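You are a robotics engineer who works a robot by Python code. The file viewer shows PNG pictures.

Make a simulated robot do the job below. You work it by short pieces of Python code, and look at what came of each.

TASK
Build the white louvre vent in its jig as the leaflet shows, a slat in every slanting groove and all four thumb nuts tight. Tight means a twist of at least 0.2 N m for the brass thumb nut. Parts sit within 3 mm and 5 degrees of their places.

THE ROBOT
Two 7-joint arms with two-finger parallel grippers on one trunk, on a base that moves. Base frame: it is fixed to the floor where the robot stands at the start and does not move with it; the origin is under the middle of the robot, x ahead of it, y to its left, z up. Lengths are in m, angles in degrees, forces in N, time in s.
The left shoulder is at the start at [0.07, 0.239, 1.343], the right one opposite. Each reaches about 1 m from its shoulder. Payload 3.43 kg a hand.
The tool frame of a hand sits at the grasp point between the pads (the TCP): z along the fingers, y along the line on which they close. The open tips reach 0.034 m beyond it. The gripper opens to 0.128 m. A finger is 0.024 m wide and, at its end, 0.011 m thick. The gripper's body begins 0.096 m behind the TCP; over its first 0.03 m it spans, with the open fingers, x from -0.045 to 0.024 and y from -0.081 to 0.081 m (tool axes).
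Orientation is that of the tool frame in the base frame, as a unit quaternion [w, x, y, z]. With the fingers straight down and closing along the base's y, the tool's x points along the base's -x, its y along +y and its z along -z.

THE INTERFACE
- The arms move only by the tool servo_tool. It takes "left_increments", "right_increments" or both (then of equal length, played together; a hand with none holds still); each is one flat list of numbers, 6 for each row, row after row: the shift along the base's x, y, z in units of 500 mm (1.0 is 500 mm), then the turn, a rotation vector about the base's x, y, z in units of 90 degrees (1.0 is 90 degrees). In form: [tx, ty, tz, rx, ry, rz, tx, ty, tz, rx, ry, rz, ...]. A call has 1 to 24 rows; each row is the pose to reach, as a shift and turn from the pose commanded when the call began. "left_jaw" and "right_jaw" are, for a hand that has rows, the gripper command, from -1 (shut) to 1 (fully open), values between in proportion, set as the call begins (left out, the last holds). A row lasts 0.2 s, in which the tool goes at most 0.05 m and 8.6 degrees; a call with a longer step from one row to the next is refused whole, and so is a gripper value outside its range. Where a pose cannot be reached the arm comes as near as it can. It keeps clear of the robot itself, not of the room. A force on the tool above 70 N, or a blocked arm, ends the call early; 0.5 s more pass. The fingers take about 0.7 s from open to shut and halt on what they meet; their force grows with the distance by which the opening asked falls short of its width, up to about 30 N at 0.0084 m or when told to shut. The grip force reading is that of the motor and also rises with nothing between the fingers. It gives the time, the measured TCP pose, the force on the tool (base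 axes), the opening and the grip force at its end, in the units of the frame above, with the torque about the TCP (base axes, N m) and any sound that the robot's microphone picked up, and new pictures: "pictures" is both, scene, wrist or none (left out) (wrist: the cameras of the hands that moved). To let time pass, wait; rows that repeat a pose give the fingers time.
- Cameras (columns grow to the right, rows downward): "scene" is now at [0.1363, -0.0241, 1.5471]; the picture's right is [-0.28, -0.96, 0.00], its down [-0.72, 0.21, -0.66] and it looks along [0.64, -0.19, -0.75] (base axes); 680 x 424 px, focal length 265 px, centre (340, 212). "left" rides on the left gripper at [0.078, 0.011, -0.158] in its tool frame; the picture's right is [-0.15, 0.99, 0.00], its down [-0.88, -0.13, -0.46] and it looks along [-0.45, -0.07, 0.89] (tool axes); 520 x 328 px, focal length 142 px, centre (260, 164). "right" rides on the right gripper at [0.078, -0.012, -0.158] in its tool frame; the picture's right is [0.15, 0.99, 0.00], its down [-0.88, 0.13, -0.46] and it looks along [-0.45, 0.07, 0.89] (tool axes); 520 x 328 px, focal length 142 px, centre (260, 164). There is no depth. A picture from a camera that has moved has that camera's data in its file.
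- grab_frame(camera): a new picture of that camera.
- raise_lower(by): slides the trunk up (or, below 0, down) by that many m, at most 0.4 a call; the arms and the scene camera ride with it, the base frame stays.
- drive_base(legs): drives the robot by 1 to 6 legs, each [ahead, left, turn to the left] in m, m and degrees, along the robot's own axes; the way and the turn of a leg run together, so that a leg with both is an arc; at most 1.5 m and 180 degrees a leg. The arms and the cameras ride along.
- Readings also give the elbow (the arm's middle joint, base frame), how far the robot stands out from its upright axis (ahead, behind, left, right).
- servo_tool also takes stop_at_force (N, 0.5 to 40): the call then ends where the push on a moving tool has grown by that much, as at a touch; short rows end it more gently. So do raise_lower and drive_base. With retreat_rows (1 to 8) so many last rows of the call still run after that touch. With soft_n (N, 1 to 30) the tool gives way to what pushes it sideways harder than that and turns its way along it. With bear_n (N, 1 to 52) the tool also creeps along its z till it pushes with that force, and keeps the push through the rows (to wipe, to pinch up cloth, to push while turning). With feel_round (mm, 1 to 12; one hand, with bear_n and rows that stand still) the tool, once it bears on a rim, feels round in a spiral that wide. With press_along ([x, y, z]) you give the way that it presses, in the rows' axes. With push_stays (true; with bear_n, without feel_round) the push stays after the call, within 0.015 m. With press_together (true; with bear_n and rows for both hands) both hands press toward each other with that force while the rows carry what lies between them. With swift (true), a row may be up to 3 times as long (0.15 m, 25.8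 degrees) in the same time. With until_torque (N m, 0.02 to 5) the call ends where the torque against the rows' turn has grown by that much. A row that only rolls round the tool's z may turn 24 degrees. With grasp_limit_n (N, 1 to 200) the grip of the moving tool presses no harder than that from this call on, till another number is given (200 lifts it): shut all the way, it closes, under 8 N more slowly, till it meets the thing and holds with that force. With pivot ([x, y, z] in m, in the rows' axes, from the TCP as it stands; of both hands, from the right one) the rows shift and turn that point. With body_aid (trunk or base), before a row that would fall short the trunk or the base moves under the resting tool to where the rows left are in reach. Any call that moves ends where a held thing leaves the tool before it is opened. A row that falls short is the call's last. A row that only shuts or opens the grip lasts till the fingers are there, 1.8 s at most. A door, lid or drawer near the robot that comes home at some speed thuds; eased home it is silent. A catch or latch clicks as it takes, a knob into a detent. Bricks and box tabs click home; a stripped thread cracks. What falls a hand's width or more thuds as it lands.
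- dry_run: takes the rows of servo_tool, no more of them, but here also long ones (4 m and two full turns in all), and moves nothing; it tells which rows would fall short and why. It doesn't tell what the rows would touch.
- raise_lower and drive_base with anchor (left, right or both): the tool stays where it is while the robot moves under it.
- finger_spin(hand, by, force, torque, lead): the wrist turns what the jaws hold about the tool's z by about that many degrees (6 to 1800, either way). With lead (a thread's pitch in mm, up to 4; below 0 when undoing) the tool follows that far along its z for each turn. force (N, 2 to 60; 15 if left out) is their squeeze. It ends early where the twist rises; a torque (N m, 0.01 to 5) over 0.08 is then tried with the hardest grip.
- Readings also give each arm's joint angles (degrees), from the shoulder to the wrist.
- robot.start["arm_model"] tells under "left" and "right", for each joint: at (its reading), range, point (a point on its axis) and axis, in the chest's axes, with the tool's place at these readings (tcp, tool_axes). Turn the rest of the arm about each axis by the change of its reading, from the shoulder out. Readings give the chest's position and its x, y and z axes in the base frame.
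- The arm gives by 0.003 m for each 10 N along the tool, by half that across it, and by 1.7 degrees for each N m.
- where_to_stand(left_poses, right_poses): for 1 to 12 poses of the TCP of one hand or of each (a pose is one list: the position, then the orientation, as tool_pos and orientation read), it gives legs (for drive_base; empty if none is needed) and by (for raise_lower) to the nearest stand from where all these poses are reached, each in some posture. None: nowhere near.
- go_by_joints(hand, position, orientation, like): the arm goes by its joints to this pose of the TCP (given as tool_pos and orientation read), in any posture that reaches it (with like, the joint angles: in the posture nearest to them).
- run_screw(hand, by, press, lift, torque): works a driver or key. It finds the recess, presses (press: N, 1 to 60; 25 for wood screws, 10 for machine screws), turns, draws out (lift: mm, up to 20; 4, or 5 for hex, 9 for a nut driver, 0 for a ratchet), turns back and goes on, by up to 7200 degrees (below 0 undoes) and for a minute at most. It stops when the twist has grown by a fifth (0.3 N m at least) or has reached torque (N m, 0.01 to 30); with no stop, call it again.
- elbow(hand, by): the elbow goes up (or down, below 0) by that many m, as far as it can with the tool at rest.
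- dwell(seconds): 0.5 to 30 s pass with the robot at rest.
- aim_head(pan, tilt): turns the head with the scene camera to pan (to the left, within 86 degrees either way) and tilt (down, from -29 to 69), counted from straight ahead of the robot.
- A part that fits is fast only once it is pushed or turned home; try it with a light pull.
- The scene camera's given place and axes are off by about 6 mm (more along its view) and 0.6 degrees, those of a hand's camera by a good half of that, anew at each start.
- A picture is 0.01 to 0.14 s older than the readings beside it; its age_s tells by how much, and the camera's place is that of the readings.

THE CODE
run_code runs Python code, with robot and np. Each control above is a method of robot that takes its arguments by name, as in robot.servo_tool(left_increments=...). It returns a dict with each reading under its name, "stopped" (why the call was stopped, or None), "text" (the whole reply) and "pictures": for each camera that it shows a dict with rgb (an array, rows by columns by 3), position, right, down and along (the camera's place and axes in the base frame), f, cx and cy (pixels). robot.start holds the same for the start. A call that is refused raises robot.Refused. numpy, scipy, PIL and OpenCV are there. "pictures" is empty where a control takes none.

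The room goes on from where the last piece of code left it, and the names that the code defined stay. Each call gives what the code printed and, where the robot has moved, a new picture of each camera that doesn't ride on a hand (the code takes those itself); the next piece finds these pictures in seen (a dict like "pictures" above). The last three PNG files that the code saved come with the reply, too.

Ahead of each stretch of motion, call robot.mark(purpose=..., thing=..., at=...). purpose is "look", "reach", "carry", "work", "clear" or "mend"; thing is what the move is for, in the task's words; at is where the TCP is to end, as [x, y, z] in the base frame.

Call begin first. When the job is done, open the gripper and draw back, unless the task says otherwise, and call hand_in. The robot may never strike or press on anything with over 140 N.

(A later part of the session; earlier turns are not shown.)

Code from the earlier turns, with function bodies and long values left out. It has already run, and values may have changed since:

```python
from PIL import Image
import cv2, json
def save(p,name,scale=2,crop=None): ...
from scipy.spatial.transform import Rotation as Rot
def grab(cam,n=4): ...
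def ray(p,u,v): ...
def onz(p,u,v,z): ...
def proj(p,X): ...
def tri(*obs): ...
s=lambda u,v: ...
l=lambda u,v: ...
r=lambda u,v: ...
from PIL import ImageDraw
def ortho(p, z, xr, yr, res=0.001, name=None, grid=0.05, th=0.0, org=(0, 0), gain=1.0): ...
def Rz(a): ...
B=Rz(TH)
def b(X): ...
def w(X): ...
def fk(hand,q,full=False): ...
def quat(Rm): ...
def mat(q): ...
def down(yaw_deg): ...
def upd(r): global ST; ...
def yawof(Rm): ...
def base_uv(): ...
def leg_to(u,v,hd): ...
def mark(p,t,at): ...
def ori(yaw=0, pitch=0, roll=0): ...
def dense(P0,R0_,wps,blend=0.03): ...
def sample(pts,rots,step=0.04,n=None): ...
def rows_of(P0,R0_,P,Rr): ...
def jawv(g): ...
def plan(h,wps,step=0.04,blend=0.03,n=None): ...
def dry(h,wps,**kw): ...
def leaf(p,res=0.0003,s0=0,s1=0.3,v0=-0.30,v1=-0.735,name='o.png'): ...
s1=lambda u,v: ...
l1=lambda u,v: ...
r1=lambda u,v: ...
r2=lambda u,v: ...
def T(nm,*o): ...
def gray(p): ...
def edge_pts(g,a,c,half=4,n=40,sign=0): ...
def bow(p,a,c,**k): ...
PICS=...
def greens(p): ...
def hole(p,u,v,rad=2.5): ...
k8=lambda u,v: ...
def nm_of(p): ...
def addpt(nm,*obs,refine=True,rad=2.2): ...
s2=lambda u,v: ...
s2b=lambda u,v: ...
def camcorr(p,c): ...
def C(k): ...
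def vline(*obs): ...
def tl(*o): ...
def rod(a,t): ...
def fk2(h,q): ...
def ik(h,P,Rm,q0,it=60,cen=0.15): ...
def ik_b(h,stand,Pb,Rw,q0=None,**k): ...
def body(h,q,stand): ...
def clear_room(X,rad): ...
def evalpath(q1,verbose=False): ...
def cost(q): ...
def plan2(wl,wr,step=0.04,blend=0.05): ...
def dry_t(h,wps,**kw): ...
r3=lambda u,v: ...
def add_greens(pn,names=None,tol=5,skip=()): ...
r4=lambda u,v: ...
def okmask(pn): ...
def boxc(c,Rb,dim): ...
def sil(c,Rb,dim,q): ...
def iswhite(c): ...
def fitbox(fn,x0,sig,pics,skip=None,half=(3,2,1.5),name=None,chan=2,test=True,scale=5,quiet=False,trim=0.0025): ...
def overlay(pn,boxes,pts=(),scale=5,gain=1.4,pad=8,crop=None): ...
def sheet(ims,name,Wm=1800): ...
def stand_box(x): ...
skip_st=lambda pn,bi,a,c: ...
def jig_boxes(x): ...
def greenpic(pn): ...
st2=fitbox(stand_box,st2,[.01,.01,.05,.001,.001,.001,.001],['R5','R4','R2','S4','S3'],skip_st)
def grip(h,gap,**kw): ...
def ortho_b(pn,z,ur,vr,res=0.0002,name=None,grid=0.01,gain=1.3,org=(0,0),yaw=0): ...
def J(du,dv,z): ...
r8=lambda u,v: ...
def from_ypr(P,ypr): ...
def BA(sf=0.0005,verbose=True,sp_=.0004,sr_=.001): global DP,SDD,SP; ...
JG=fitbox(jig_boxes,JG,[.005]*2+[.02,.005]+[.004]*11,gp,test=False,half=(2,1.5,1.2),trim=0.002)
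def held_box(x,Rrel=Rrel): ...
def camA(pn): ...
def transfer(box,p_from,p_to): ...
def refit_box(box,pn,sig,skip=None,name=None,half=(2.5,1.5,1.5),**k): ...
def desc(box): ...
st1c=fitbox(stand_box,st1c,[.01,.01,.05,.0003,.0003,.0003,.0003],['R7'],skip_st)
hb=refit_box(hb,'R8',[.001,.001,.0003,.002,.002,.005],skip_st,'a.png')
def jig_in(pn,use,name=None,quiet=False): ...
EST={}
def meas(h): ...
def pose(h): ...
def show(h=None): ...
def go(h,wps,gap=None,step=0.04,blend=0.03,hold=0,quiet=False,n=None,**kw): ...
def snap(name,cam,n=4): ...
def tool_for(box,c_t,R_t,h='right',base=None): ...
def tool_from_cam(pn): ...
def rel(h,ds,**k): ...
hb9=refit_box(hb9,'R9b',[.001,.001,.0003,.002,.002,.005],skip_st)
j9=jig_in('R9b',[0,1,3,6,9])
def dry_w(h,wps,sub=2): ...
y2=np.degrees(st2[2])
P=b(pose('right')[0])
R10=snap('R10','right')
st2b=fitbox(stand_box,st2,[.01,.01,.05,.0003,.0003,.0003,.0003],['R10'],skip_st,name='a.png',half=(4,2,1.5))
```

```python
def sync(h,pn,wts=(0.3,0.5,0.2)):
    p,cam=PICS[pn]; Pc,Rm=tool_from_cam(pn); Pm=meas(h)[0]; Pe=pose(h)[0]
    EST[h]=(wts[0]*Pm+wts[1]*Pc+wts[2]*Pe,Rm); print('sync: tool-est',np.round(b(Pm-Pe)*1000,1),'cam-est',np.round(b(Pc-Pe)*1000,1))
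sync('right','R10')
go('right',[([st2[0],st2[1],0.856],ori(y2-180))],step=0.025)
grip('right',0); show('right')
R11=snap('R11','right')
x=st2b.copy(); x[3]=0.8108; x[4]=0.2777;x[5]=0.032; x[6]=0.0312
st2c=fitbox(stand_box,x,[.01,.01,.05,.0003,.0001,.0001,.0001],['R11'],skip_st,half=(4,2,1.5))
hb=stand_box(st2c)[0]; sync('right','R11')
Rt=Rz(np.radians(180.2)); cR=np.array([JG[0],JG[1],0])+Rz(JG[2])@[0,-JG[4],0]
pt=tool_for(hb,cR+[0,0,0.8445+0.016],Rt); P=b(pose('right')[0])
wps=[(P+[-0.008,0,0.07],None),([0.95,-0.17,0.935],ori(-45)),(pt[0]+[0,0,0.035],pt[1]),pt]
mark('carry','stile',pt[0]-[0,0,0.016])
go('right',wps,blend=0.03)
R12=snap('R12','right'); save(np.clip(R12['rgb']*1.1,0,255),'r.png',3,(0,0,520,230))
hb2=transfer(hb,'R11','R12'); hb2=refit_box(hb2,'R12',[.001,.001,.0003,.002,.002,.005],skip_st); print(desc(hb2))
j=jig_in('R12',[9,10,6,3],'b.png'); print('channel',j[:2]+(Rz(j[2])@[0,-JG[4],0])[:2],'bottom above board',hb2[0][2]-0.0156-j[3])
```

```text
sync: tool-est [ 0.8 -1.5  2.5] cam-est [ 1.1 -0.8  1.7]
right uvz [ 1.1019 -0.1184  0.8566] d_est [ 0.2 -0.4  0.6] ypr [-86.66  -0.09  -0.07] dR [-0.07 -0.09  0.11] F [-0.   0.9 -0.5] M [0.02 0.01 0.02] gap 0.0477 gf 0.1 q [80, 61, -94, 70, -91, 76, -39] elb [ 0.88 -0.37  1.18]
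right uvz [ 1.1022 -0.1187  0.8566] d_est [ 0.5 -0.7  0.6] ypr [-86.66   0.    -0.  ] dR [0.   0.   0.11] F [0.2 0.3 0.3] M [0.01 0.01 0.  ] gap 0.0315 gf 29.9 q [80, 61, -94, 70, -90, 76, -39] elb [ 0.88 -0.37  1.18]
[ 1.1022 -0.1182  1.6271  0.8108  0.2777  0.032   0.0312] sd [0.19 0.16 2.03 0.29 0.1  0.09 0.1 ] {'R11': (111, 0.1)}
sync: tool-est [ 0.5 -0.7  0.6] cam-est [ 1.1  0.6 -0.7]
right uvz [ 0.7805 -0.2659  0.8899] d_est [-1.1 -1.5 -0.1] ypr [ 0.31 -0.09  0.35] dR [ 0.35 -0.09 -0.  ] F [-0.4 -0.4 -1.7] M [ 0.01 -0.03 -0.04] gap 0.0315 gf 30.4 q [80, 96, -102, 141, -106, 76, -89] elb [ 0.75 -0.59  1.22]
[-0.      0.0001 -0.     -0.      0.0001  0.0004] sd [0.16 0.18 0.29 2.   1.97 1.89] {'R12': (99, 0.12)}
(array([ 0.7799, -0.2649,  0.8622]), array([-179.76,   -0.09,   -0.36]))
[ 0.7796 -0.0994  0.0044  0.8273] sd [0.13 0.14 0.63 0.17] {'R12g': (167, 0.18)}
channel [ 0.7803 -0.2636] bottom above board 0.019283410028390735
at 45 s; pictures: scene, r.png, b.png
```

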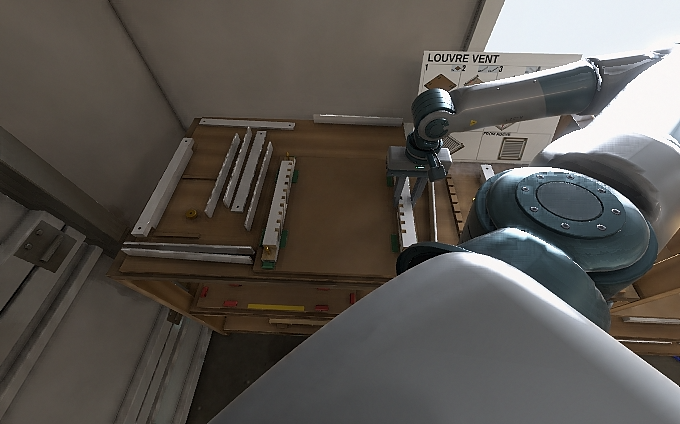

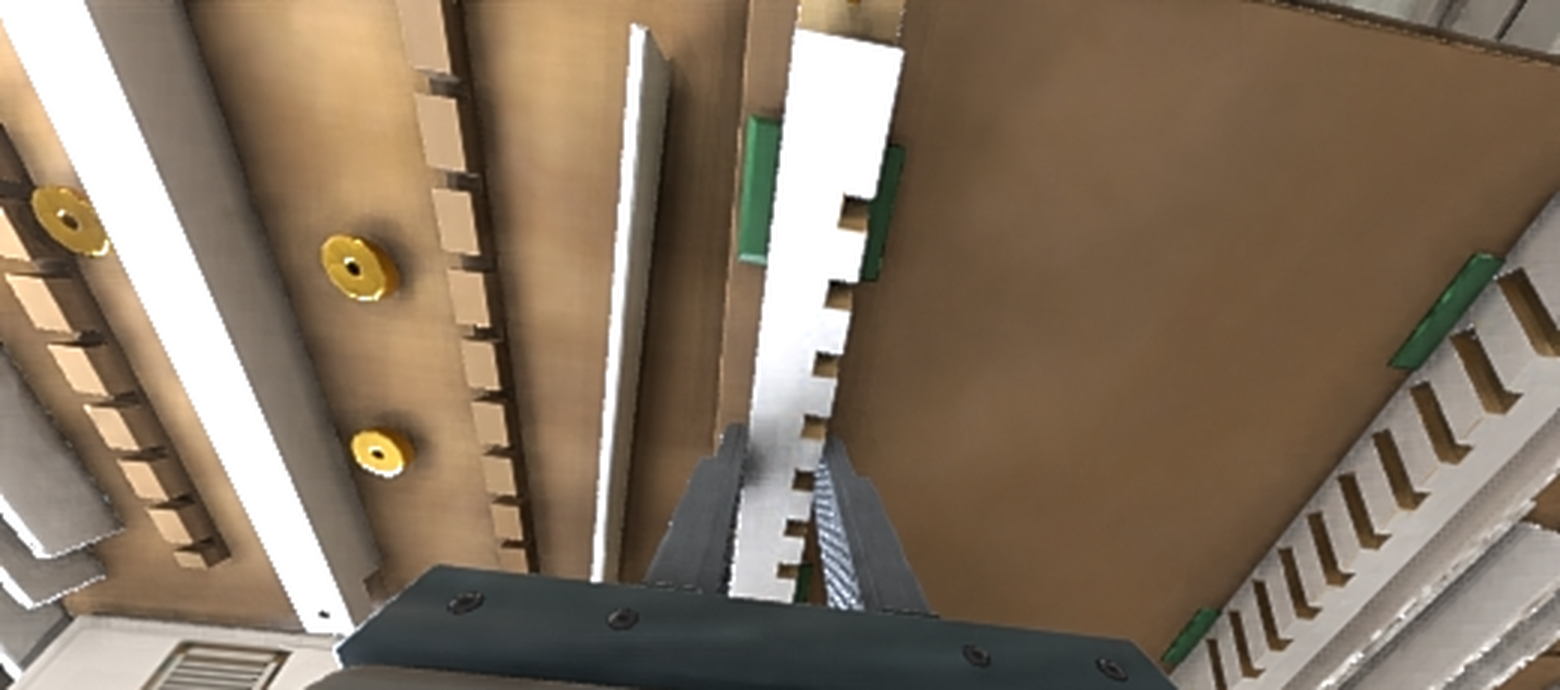

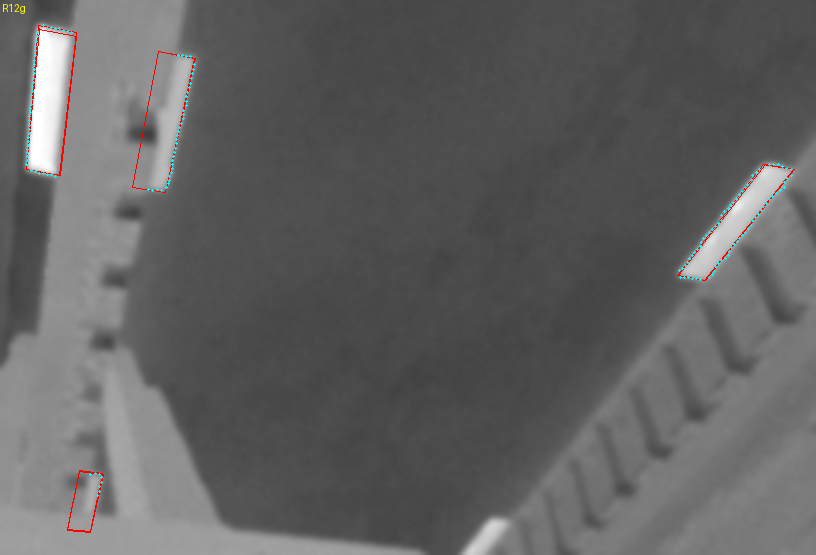

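```python
EST['right']=tool_from_cam('R12'); Rt=Rz(np.radians(180.24)); ch=j[:2]+(Rz(j[2])@[0,-JG[4],0])[:2]
p1=tool_for(hb2,[ch[0],ch[1]-0.0001,0.856],Rt); p2=tool_for(hb2,[ch[0],ch[1]-0.0001,0.8405],Rt)
mark('carry','stile',p2[0])
go('right',[p1,p2],step=0.005,blend=0.002,stop_at_force=8)
R13=snap('R13','right')
hb3=transfer(hb,'R11','R13'); hb3=refit_box(hb3,'R13',[.001,.001,.0003,.002,.002,.005],skip_st); print(desc(hb3))
j=jig_in('R13',[9,10,6,3]); print('channel',j[:2]+(Rz(j[2])@[0,-JG[4],0])[:2],'bottom above board',hb3[0][2]-0.0156-j[3])
def side(pn,v0,ur,zr,res=0.00015,name='a.png',gain=1.2,yaw=0.0037):
    us=np.arange(ur[0],ur[1],res); zs=np.arange(zr[1],zr[0],-res); Z,U=np.meshgrid(zs,us,indexing='ij')
    q=C(pn); uv=proj(q,w(np.stack([U,v0+(U-0.781)*yaw,Z],-1))).astype(np.float32)
    im=Image.fromarray(np.clip(cv2.remap(np.asarray(q['rgb'],np.float32),uv[...,0]-0.5,uv[...,1]-0.5,cv2.INTER_CUBIC)*gain,0,255).astype(np.uint8)); d=ImageDraw.Draw(im)
    for u in np.arange(np.ceil(ur[0]*100)/100,ur[1],0.01):
        for z in np.arange(np.ceil(zr[0]*100)/100,zr[1],0.01):
            x,y=(u-ur[0])/res,(zr[1]-z)/res; d.line([x-3,y,x+3,y],fill=(0,255,255)); d.line([x,y-3,x,y+3],fill=(0,255,255))
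            if u<ur[0]+0.0101: d.text((x+4,y-5),'%.2f'%z,fill=(255,255,0))
        d.text(((u-ur[0])/res-10,2),'%.2f'%u,fill=(255,255,0))
    if name: im.save(name)
    return im
sheet([side('R12',0.0482,(0.65,0.91),(0.815,0.875),name=None),side('R13',0.0482,(0.65,0.91),(0.815,0.875),name=None)],'a.png')
```

```text
["stopped in row 7 (right hand): the force on the tool changed by as much as was asked; the commanded pose now lies on the row's line, as far along as the tool got"]
right uvz [ 0.783  -0.2641  0.8731] d_est [ 3.1 -0.9  3.4] ypr [ 0.31 -0.01 -0.23] dR [-0.22  0.17  0.  ] F [-1.7 -1.  -1.9] M [ 0.01  0.   -0.05] gap 0.0315 gf 30.0 q [78, 95, -103, 140, -109, 74, -88] elb [ 0.76 -0.58  1.21]
STOPPED stopped in row 7 (right hand): the force on the tool changed by as much as was asked; the commanded pose now lies on the row's line, as far along as the tool got
[-0.0001  0.     -0.     -0.      0.      0.0008] sd [0.16 0.17 0.29 2.   1.97 1.85] {'R13': (107, 0.1)}
(array([ 0.7817, -0.2642,  0.8451]), array([-179.85,   -0.13,    0.16]))
[ 0.7801 -0.1002  0.0034  0.8274] sd [0.16 0.13 0.73 0.15] {'R13g': (169, 0.23)}
channel [ 0.7807 -0.2644] bottom above board 0.002163514016895185
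at 47 s; pictures: scene, a.png
```

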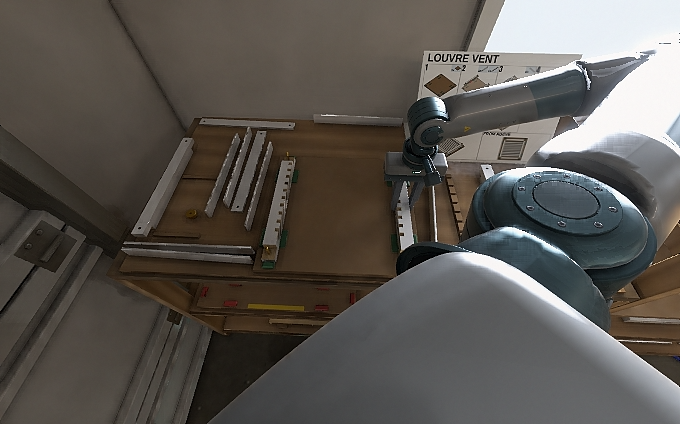

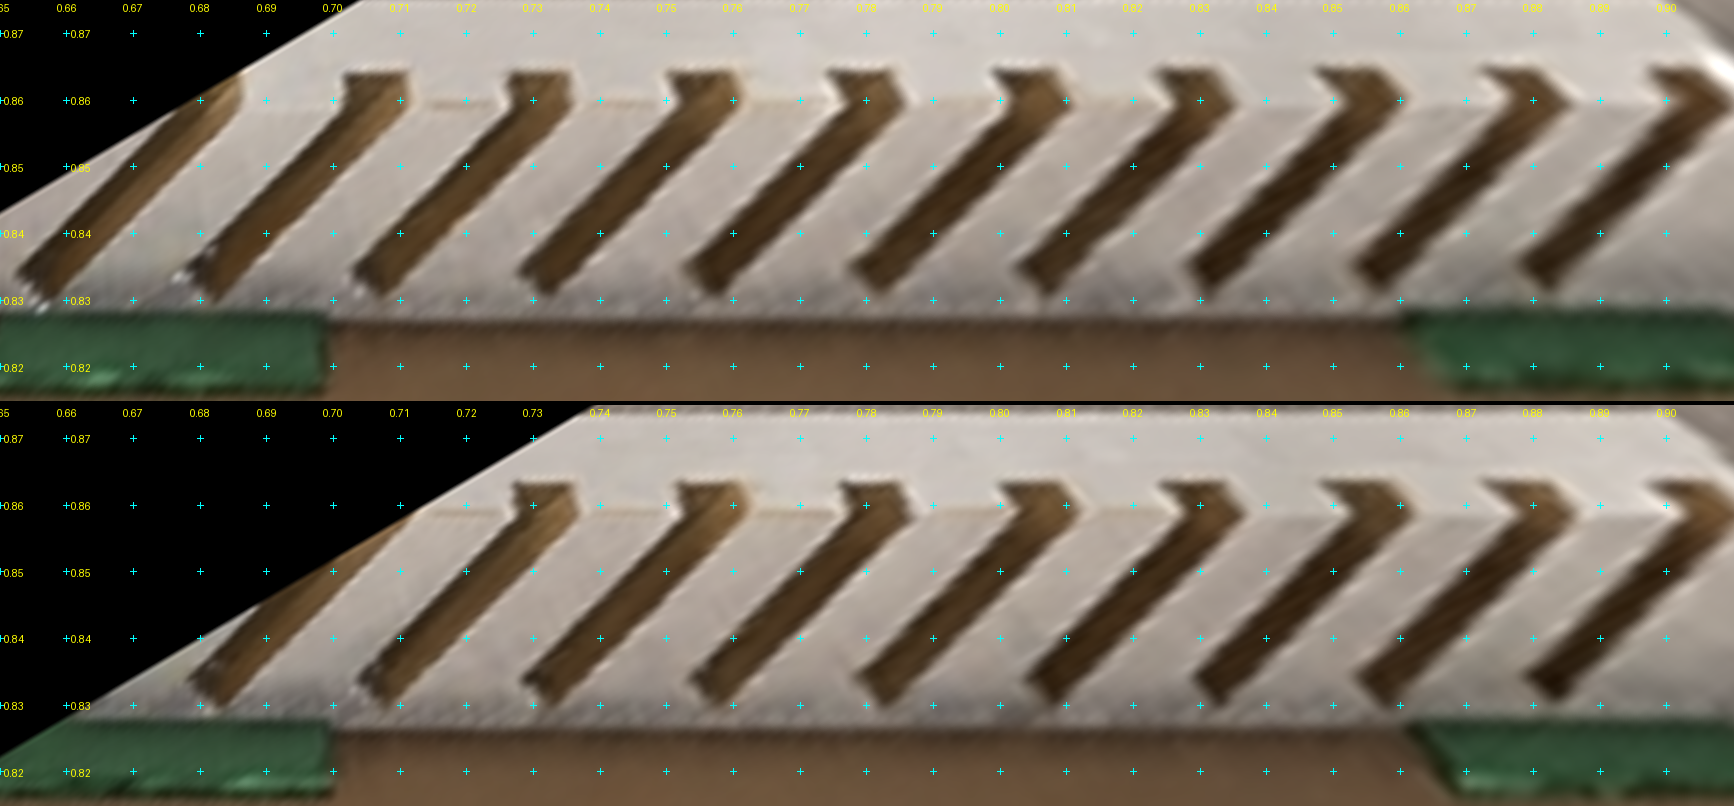

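```python
mark('work','stile',b(pose('right')[0])+[-0.001,0,-0.002])
rel('right',[[-0.0009,-0.0002,-0.0003],[-0.0009,-0.0002,-0.0040]],step=0.002,blend=0,hold=2)
R13=snap('R13b','right')
hb3=transfer(hb,'R11','R13b'); hb3=refit_box(hb3,'R13b',[.001,.001,.0003,.002,.002,.005],skip_st); print(desc(hb3))
j=jig_in('R13b',[9,10,6,3]); print('channel',j[:2]+(Rz(j[2])@[0,-JG[4],0])[:2],'bottom above board',hb3[0][2]-0.0156-j[3])
# slats from pictures at hand
def slat_fit(x0,pics,name=None,sig=[.01,.01,.05,.001,.004,.002,.003],**k):
    return fitbox(stand_box,x0,sig,pics,name=name,half=(4,2,1.5),**k)
DP['R12'][:3]=0
SL={}
SL['R1']=slat_fit([0.81,-0.345,0.0,0.8108,0.312,0.006,0.036],['R12','R3','R1','S3','S6','R10'],'a.png',scale=4)
SL['L1']=slat_fit([0.861,0.140,0.0,0.8108,0.312,0.006,0.036],['R8','L1','S3','S6'],'b.png',scale=4)
```

```text
right uvz [ 0.7826 -0.2642  0.8728] d_est [0.5 0.1 3.7] ypr [ 0.31 -0.01 -0.11] dR [ 0.11  0.01 -0.  ] F [ 1.7 -5.5  9.3] M [-0.   -0.08  0.02] gap 0.0315 gf 30.2 q [78, 95, -103, 140, -109, 74, -88] elb [ 0.76 -0.58  1.21]
[-0.0001  0.0001 -0.     -0.      0.      0.0005] sd [0.16 0.18 0.29 2.   1.96 1.88] {'R13b': (108, 0.1)}
(array([ 0.7827, -0.2641,  0.8446]), array([-179.9 ,   -0.08,    0.13]))
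[ 0.7814 -0.1     0.0033  0.8268] sd [0.15 0.14 0.74 0.14] {'R13bg': (169, 0.2)}
channel [ 0.782  -0.2642] bottom above board 0.0021923934943488543
[ 0.8016 -0.3526 -0.1051  0.81    0.3117  0.0058  0.0323] sd [2.15 0.25 1.   0.36 3.86 0.27 0.61] {'R12': (136, 0.2), 'R3': (75, 0.13), 'R1': (90, 0.11), 'S3': (118, 0.1), 'S6': (96, 0.19), 'R10': (66, 0.46)}
[ 0.8603  0.1394 -0.006   0.8115  0.3131  0.0062  0.0311] sd [0.66 0.09 0.94 0.57 1.31 0.35 1.  ] {'R8': (135, 0.11), 'L1': (177, 0.19), 'S3': (141, 0.16), 'S6': (122, 0.2)}
at 48 s; pictures: scene, a.png, b.png
```

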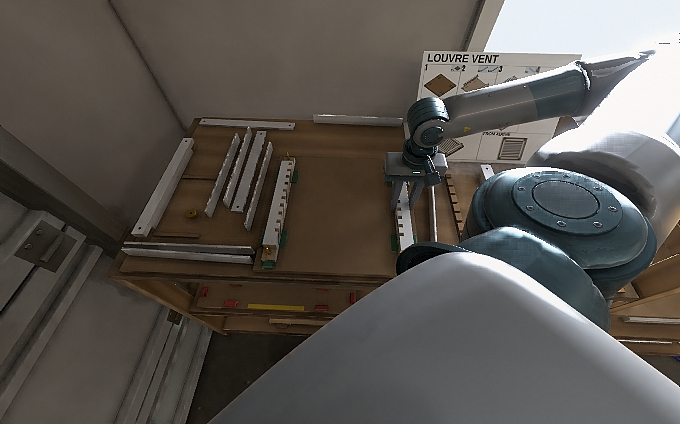

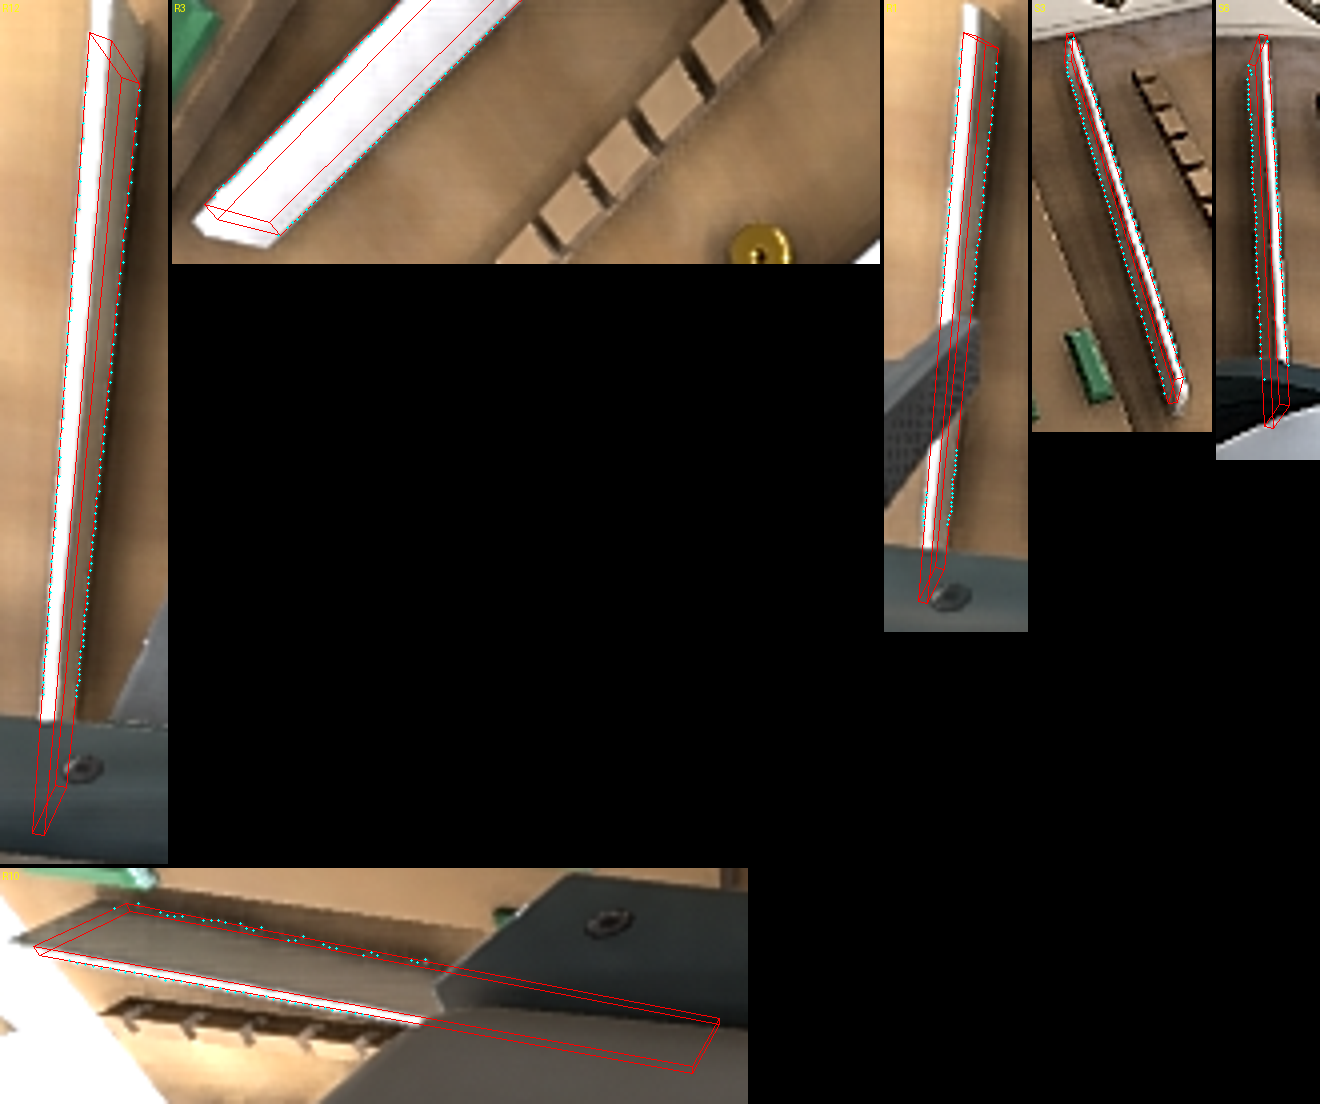

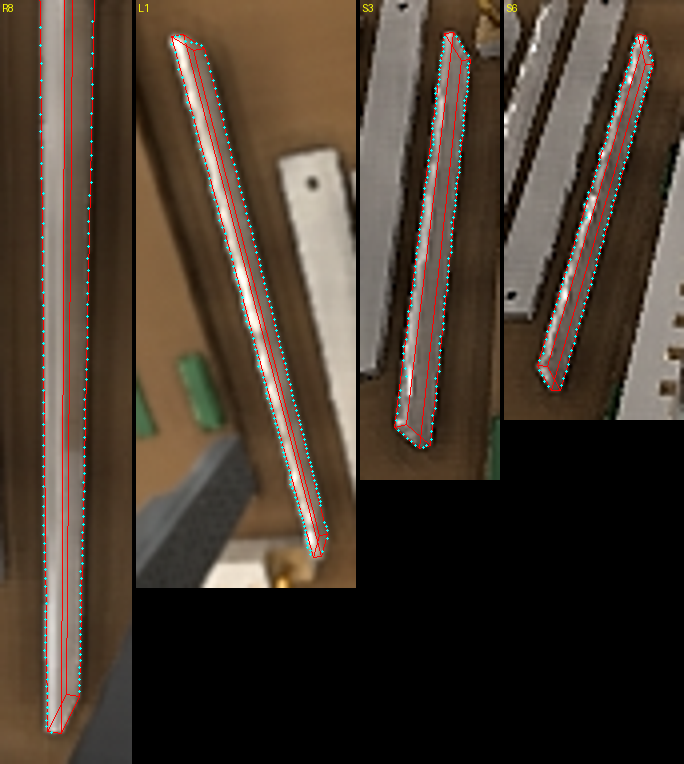

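```python
sg=[.01,.01,.05,.0005,.002,.0004,.0007]
def init(a,c): a=np.array(a);c=np.array(c); m=(a+c)/2; return [m[0],m[1],np.arctan2(c[1]-a[1],c[0]-a[0]),0.8108,0.313,0.006,0.032]
zt=0.8435
def top(pn,u,v): return b(onz(C(pn),u,v,zt))[:2]
I={'R1':init([0.636,-0.335],[0.947,-0.368]),'L1':SL['L1'],
'L2':init(top('L1',735/3,261/3),top('S4',110+697/5,100+139/5)),'L3':init(top('L1',781/3,196/3),top('L1',828/3,566/3)),
'N1':init(top('S4',110+700/5,100+785/5),top('S4',110+60/5,100+747/5)),'N2':init(top('S4',110+708/5,100+738/5),top('S4',110+72/5,100+718/5)),
'B':init(top('S4',110+1465/5,100+97/5),top('S4',110+1019/5,100+77/5)),
'R2':init(top('S2',330+1303/7,150+750/7),top('R3',1001/3,358/3)),'R3':init(top('S2',330+1283/7,150+647/7),top('R3',1076/3,358/3)),'R4':init(top('S2',330+1195/7,150+420/7),top('S2',330+833/7,150+30/7))}
PP={'R1':['R12','R3','R1','S3'],'L1':['R8','L1','S3','S6'],'L2':['R8','L1','S3','S6'],'L3':['R8','L1','S3','S6'],'N1':['L3','S3','S6'],'N2':['L3','S3','S6'],'B':['R4','R5','R6','R10'],'R2':['R3','S2','R1'],'R3':['R3','S2'],'R4':['R3','S2']}
ims=[]
for k in I:
    print(k,np.round(I[k][:3],3),end=' '); SL[k]=slat_fit(I[k],PP[k],sig=sg)
al=[stand_box(x)[0] for x in SL.values()]
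sheet([overlay('S2',al,scale=4,crop=(0,140,530,400),gain=1.3)],'a.png'); sheet([overlay('R3',al[-3:],scale=6,crop=(220,100,420,205),gain=1),overlay('L3',al[4:6],scale=6,crop=(195,100,330,185))],'b.png')
```

```text
R1 [ 0.792 -0.352 -0.106] [ 0.7922 -0.3516 -0.1057  0.8103  0.3128  0.0062  0.0312] sd [0.99 0.14 0.95 0.26 1.9  0.19 0.42] {'R12': (150, 0.18), 'R3': (95, 0.12), 'R1': (103, 0.12), 'S3': (124, 0.11)}
L1 [ 0.86   0.139 -0.006] [ 0.8603  0.1394 -0.0061  0.8117  0.313   0.0063  0.0309] sd [0.61 0.09 0.94 0.32 1.16 0.2  0.49] {'R8': (134, 0.11), 'L1': (177, 0.19), 'S3': (141, 0.14), 'S6': (122, 0.12)}
L2 [0.929 0.221 0.017] [0.931  0.2208 0.0258 0.8111 0.313  0.0061 0.0314] sd [0.62 0.17 1.16 0.32 1.21 0.24 0.41] {'R8': (96, 0.11), 'L1': (129, 0.21), 'S3': (131, 0.19), 'S6': (111, 0.19)}
L3 [0.897 0.258 0.008] [0.8968 0.257  0.0063 0.8108 0.3139 0.0062 0.031 ] sd [0.51 0.15 1.02 0.27 1.02 0.22 0.33] {'R8': (114, 0.1), 'L1': (165, 0.2), 'S3': (143, 0.2), 'S6': (119, 0.1)}
N1 [0.618 0.264 1.556] [0.6179 0.2644 1.5451 0.8108 0.3145 0.0058 0.0315] sd [0.21 0.42 0.95 0.45 0.72 0.23 0.51] {'L3': (128, 0.19), 'S3': (158, 0.11), 'S6': (163, 0.19)}
N2 [0.638 0.266 1.585] [0.6385 0.2668 1.5751 0.8108 0.3139 0.0061 0.0319] sd [0.28 0.5  1.35 0.46 0.83 0.28 0.56] {'L3': (89, 0.22), 'S3': (104, 0.11), 'S6': (95, 0.2)}
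B [ 1.159 -0.143  1.548] [ 1.1623 -0.1419  1.5454  0.8106  0.313   0.0061  0.032 ] sd [0.27 1.01 1.65 0.39 1.99 0.25 0.54] {'R4': (88, 0.09), 'R5': (53, 0.19), 'R6': (73, 0.82), 'R10': (94, 0.11)}
R2 [ 0.752 -0.674  0.036] [ 0.7547 -0.6778  0.0303  0.8112  0.3126  0.0052  0.0307] sd [0.51 0.4  2.51 0.36 0.93 0.34 0.61] {'R3': (99, 0.4), 'S2': (61, 0.9), 'R1': (72, 0.4)}
R3 [ 0.793 -0.701  0.017] [ 0.7935 -0.7046  0.0066  0.8106  0.3145  0.006   0.0313] sd [0.6  0.42 2.32 0.48 1.01 0.33 0.55] {'R3': (110, 0.19), 'S2': (46, 0.2)}
R4 [ 0.887 -0.748  0.006] [ 0.8981 -0.7499  0.0028  0.8107  0.3128  0.0056  0.0311] sd [1.48 0.55 3.47 0.48 1.99 0.37 0.56] {'R3': (91, 0.22), 'S2': (59, 0.12)}
at 48 s; pictures: b.png
```

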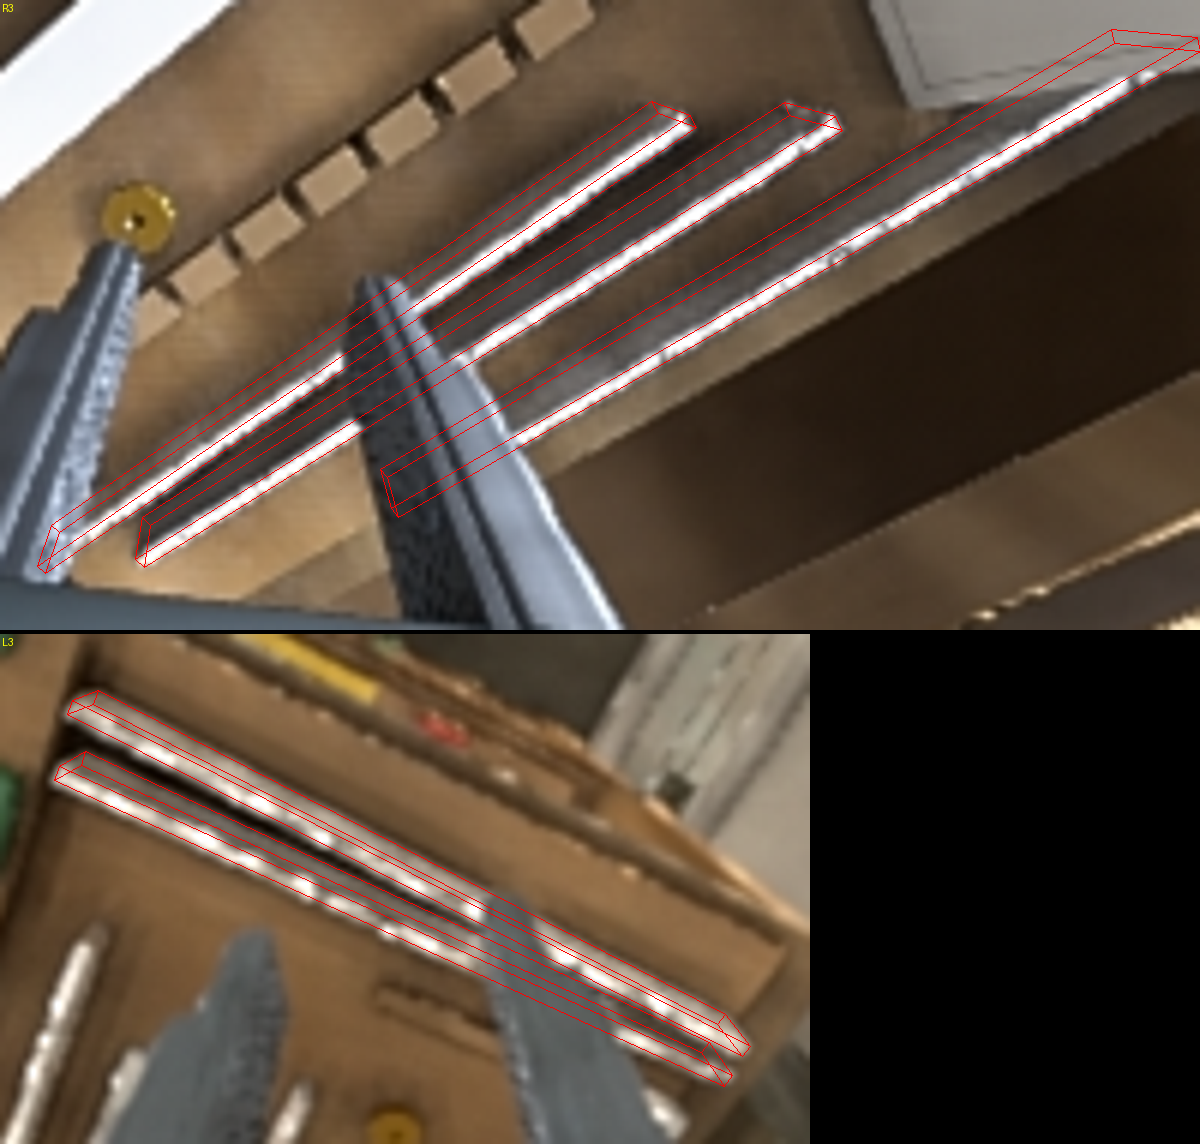

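```python
SLD=np.array([0.314,0.0061,0.0315]); ZG=0.866; OFF=0.014
for k in SL: SL[k][3:]=[0.8112,*SLD]
def slat_pose(x,near_yaw,off=OFF):
    # tool yaw (deg) along the slat that is nearest to near_yaw; TCP shifted toward the camera's side
    y=np.degrees(x[2]); y=y+180*np.round((near_yaw-y)/180); Rm=ori(y); xt=b(Rm[:,0]); return x[:2]+off*xt[:2],Rm
P=b(pose('right')[0]); mark('clear','stile',P+[0,0,0.05]); grip('right',0.046)
c,Rm=slat_pose(SL['R1'],0)
mark('reach','slat',[*c,ZG])
go('right',[([P[0],P[1],0.925],None),([*c,0.925],Rm),([*c,0.897],None)],blend=0.02,step=0.03)
snap('R14','right'); S7=snap('S7','scene'); sync('right','R14')
sg1=[.005,.005,.03,.0001,.0001,.0001,.0001]
x=slat_fit(SL['R1'],['R14'],'a.png',sig=sg1); print(SL['R1'])
save(np.clip(PICS['R14'][0]['rgb']*1.1,0,255),'r.png',3,(0,0,520,230))
```

```text
right uvz [ 0.7772 -0.3488  0.8979] d_est [-1.1  1.4  0.9] ypr [-5.79  0.12  0.11] dR [0.11 0.12 0.27] F [-1.  -0.1 -0.2] M [-0.    0.01 -0.03] gap 0.0459 gf 0.2 q [78, 111, -101, 141, -104, 73, -98] elb [ 0.67 -0.65  1.24]
sync: tool-est [-1.1  1.4  0.9] cam-est [ 0.1  3.2 -0.6]
[ 0.7935 -0.3504 -0.1042  0.8112  0.314   0.006   0.0315] sd [0.25 0.15 1.46 0.1  0.1  0.09 0.1 ] {'R14': (151, 0.2)}
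[ 0.7922 -0.3516 -0.1057  0.8112  0.314   0.0061  0.0315]
at 52 s; pictures: scene, a.png, r.png
```

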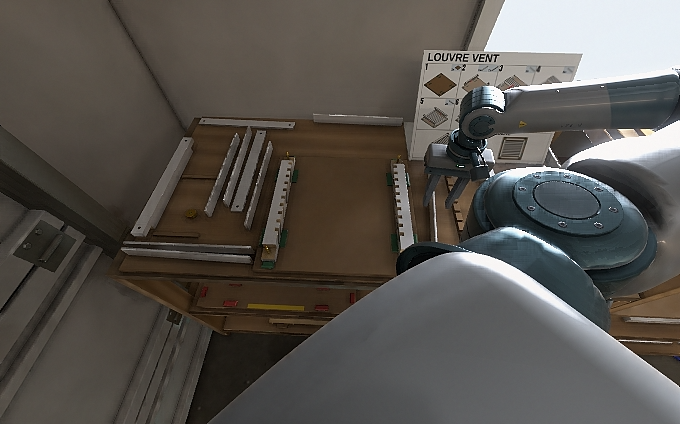

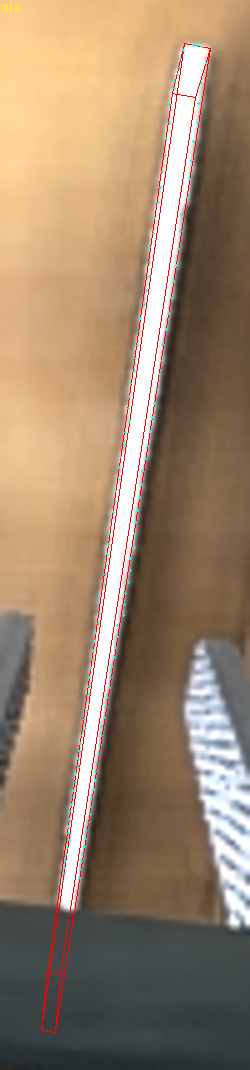

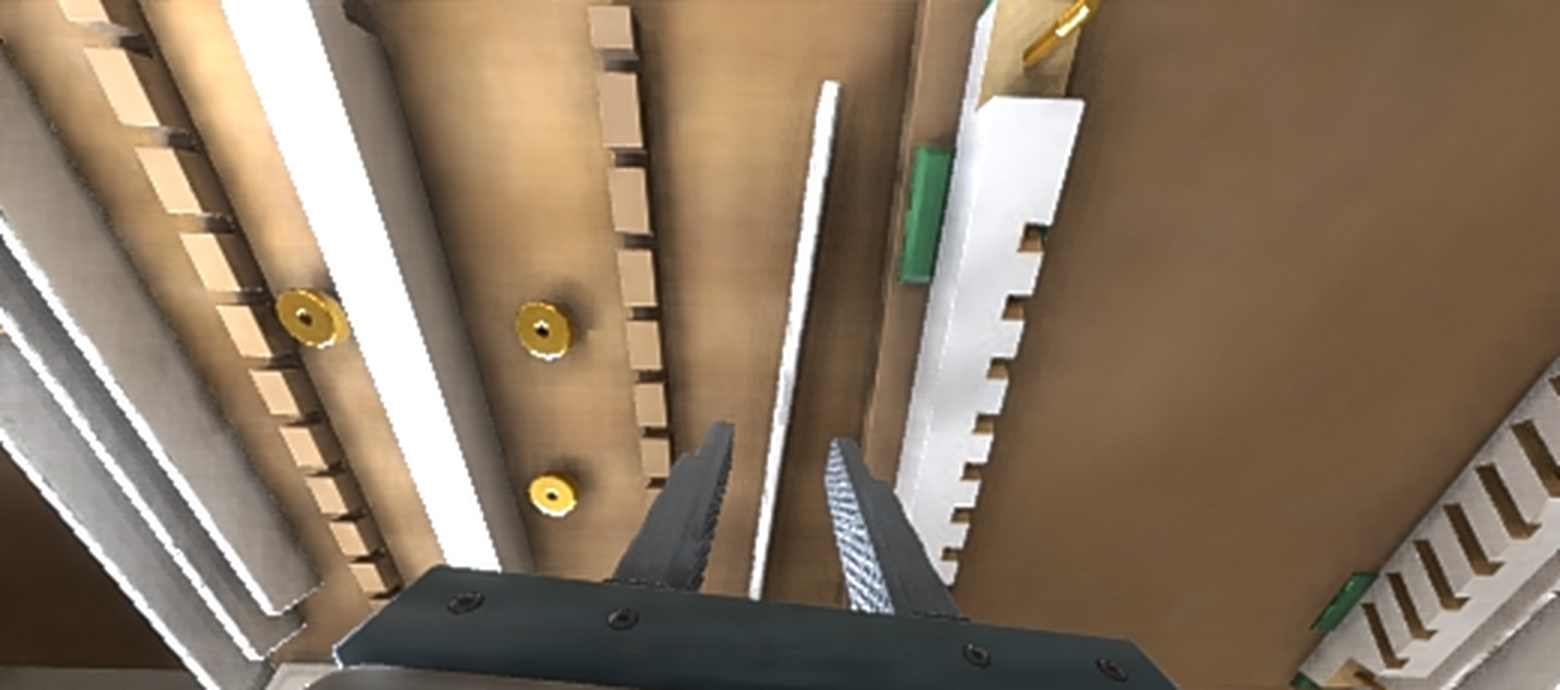

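```python
def in_tool(box,pn):
    P,Rm=tool_from_cam(pn); Rt=B.T@Rm; return Rt.T@(box[0]-b(P)),Rt.T@box[1]
for bx,pn in ((stand_box(st1c)[0],'R7'),(stand_box(st2c)[0],'R11')):
    c_,R_=in_tool(bx,pn); print(c_,np.degrees(np.arctan2(R_[1,0],R_[0,0])))
EST['right']=tool_from_cam('R14'); c,Rm=slat_pose(x,0)
go('right',[([*c,ZG],Rm)],gap=0.02,step=0.015)
grip('right',0); show('right')
snap('R15','right')
x15=slat_fit(x,['R15'],'a.png',sig=sg1); hs=stand_box(x15)[0]; c_,R_=in_tool(hs,'R15'); print(c_,R_)
save(np.clip(PICS['R15'][0]['rgb']*1.1,0,255),'r.png',6,(200,0,380,210))
```

```text
[-0.0016 -0.0008  0.0287] 0.2735878192762915
[-0.0008 -0.0006  0.0289] 0.11236590745614136
right uvz [ 0.7777 -0.3521  0.8663] d_est [-1.9 -3.2  0.3] ypr [-5.9  -0.23  0.12] dR [ 0.12 -0.23  0.07] F [-0.7 -0.6  0.3] M [-0.04 -0.01 -0.01] gap 0.0194 gf 0.0 q [78, 109, -107, 139, -110, 69, -96] elb [ 0.68 -0.65  1.23]
right uvz [ 0.7772 -0.3523  0.8661] d_est [-2.4 -3.4  0.1] ypr [-5.9  -0.23  0.12] dR [ 0.12 -0.23  0.07] F [ 0.4  0.  -0.1] M [-0.01 -0.05 -0.02] gap 0.0048 gf 29.8 q [78, 109, -107, 139, -110, 69, -96] elb [ 0.68 -0.65  1.24]
[ 0.792  -0.3533 -0.1046  0.8112  0.314   0.0059  0.0315] sd [0.21 0.34 2.73 0.1  0.1  0.09 0.1 ] {'R15': (86, 0.26)}
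[-0.0146 -0.0007  0.0382] [[-1.     -0.0016 -0.0038]
 [-0.0016  1.      0.0024]
 [ 0.0038  0.0024 -1.    ]]
at 54 s; pictures: scene, a.png, r.png
```

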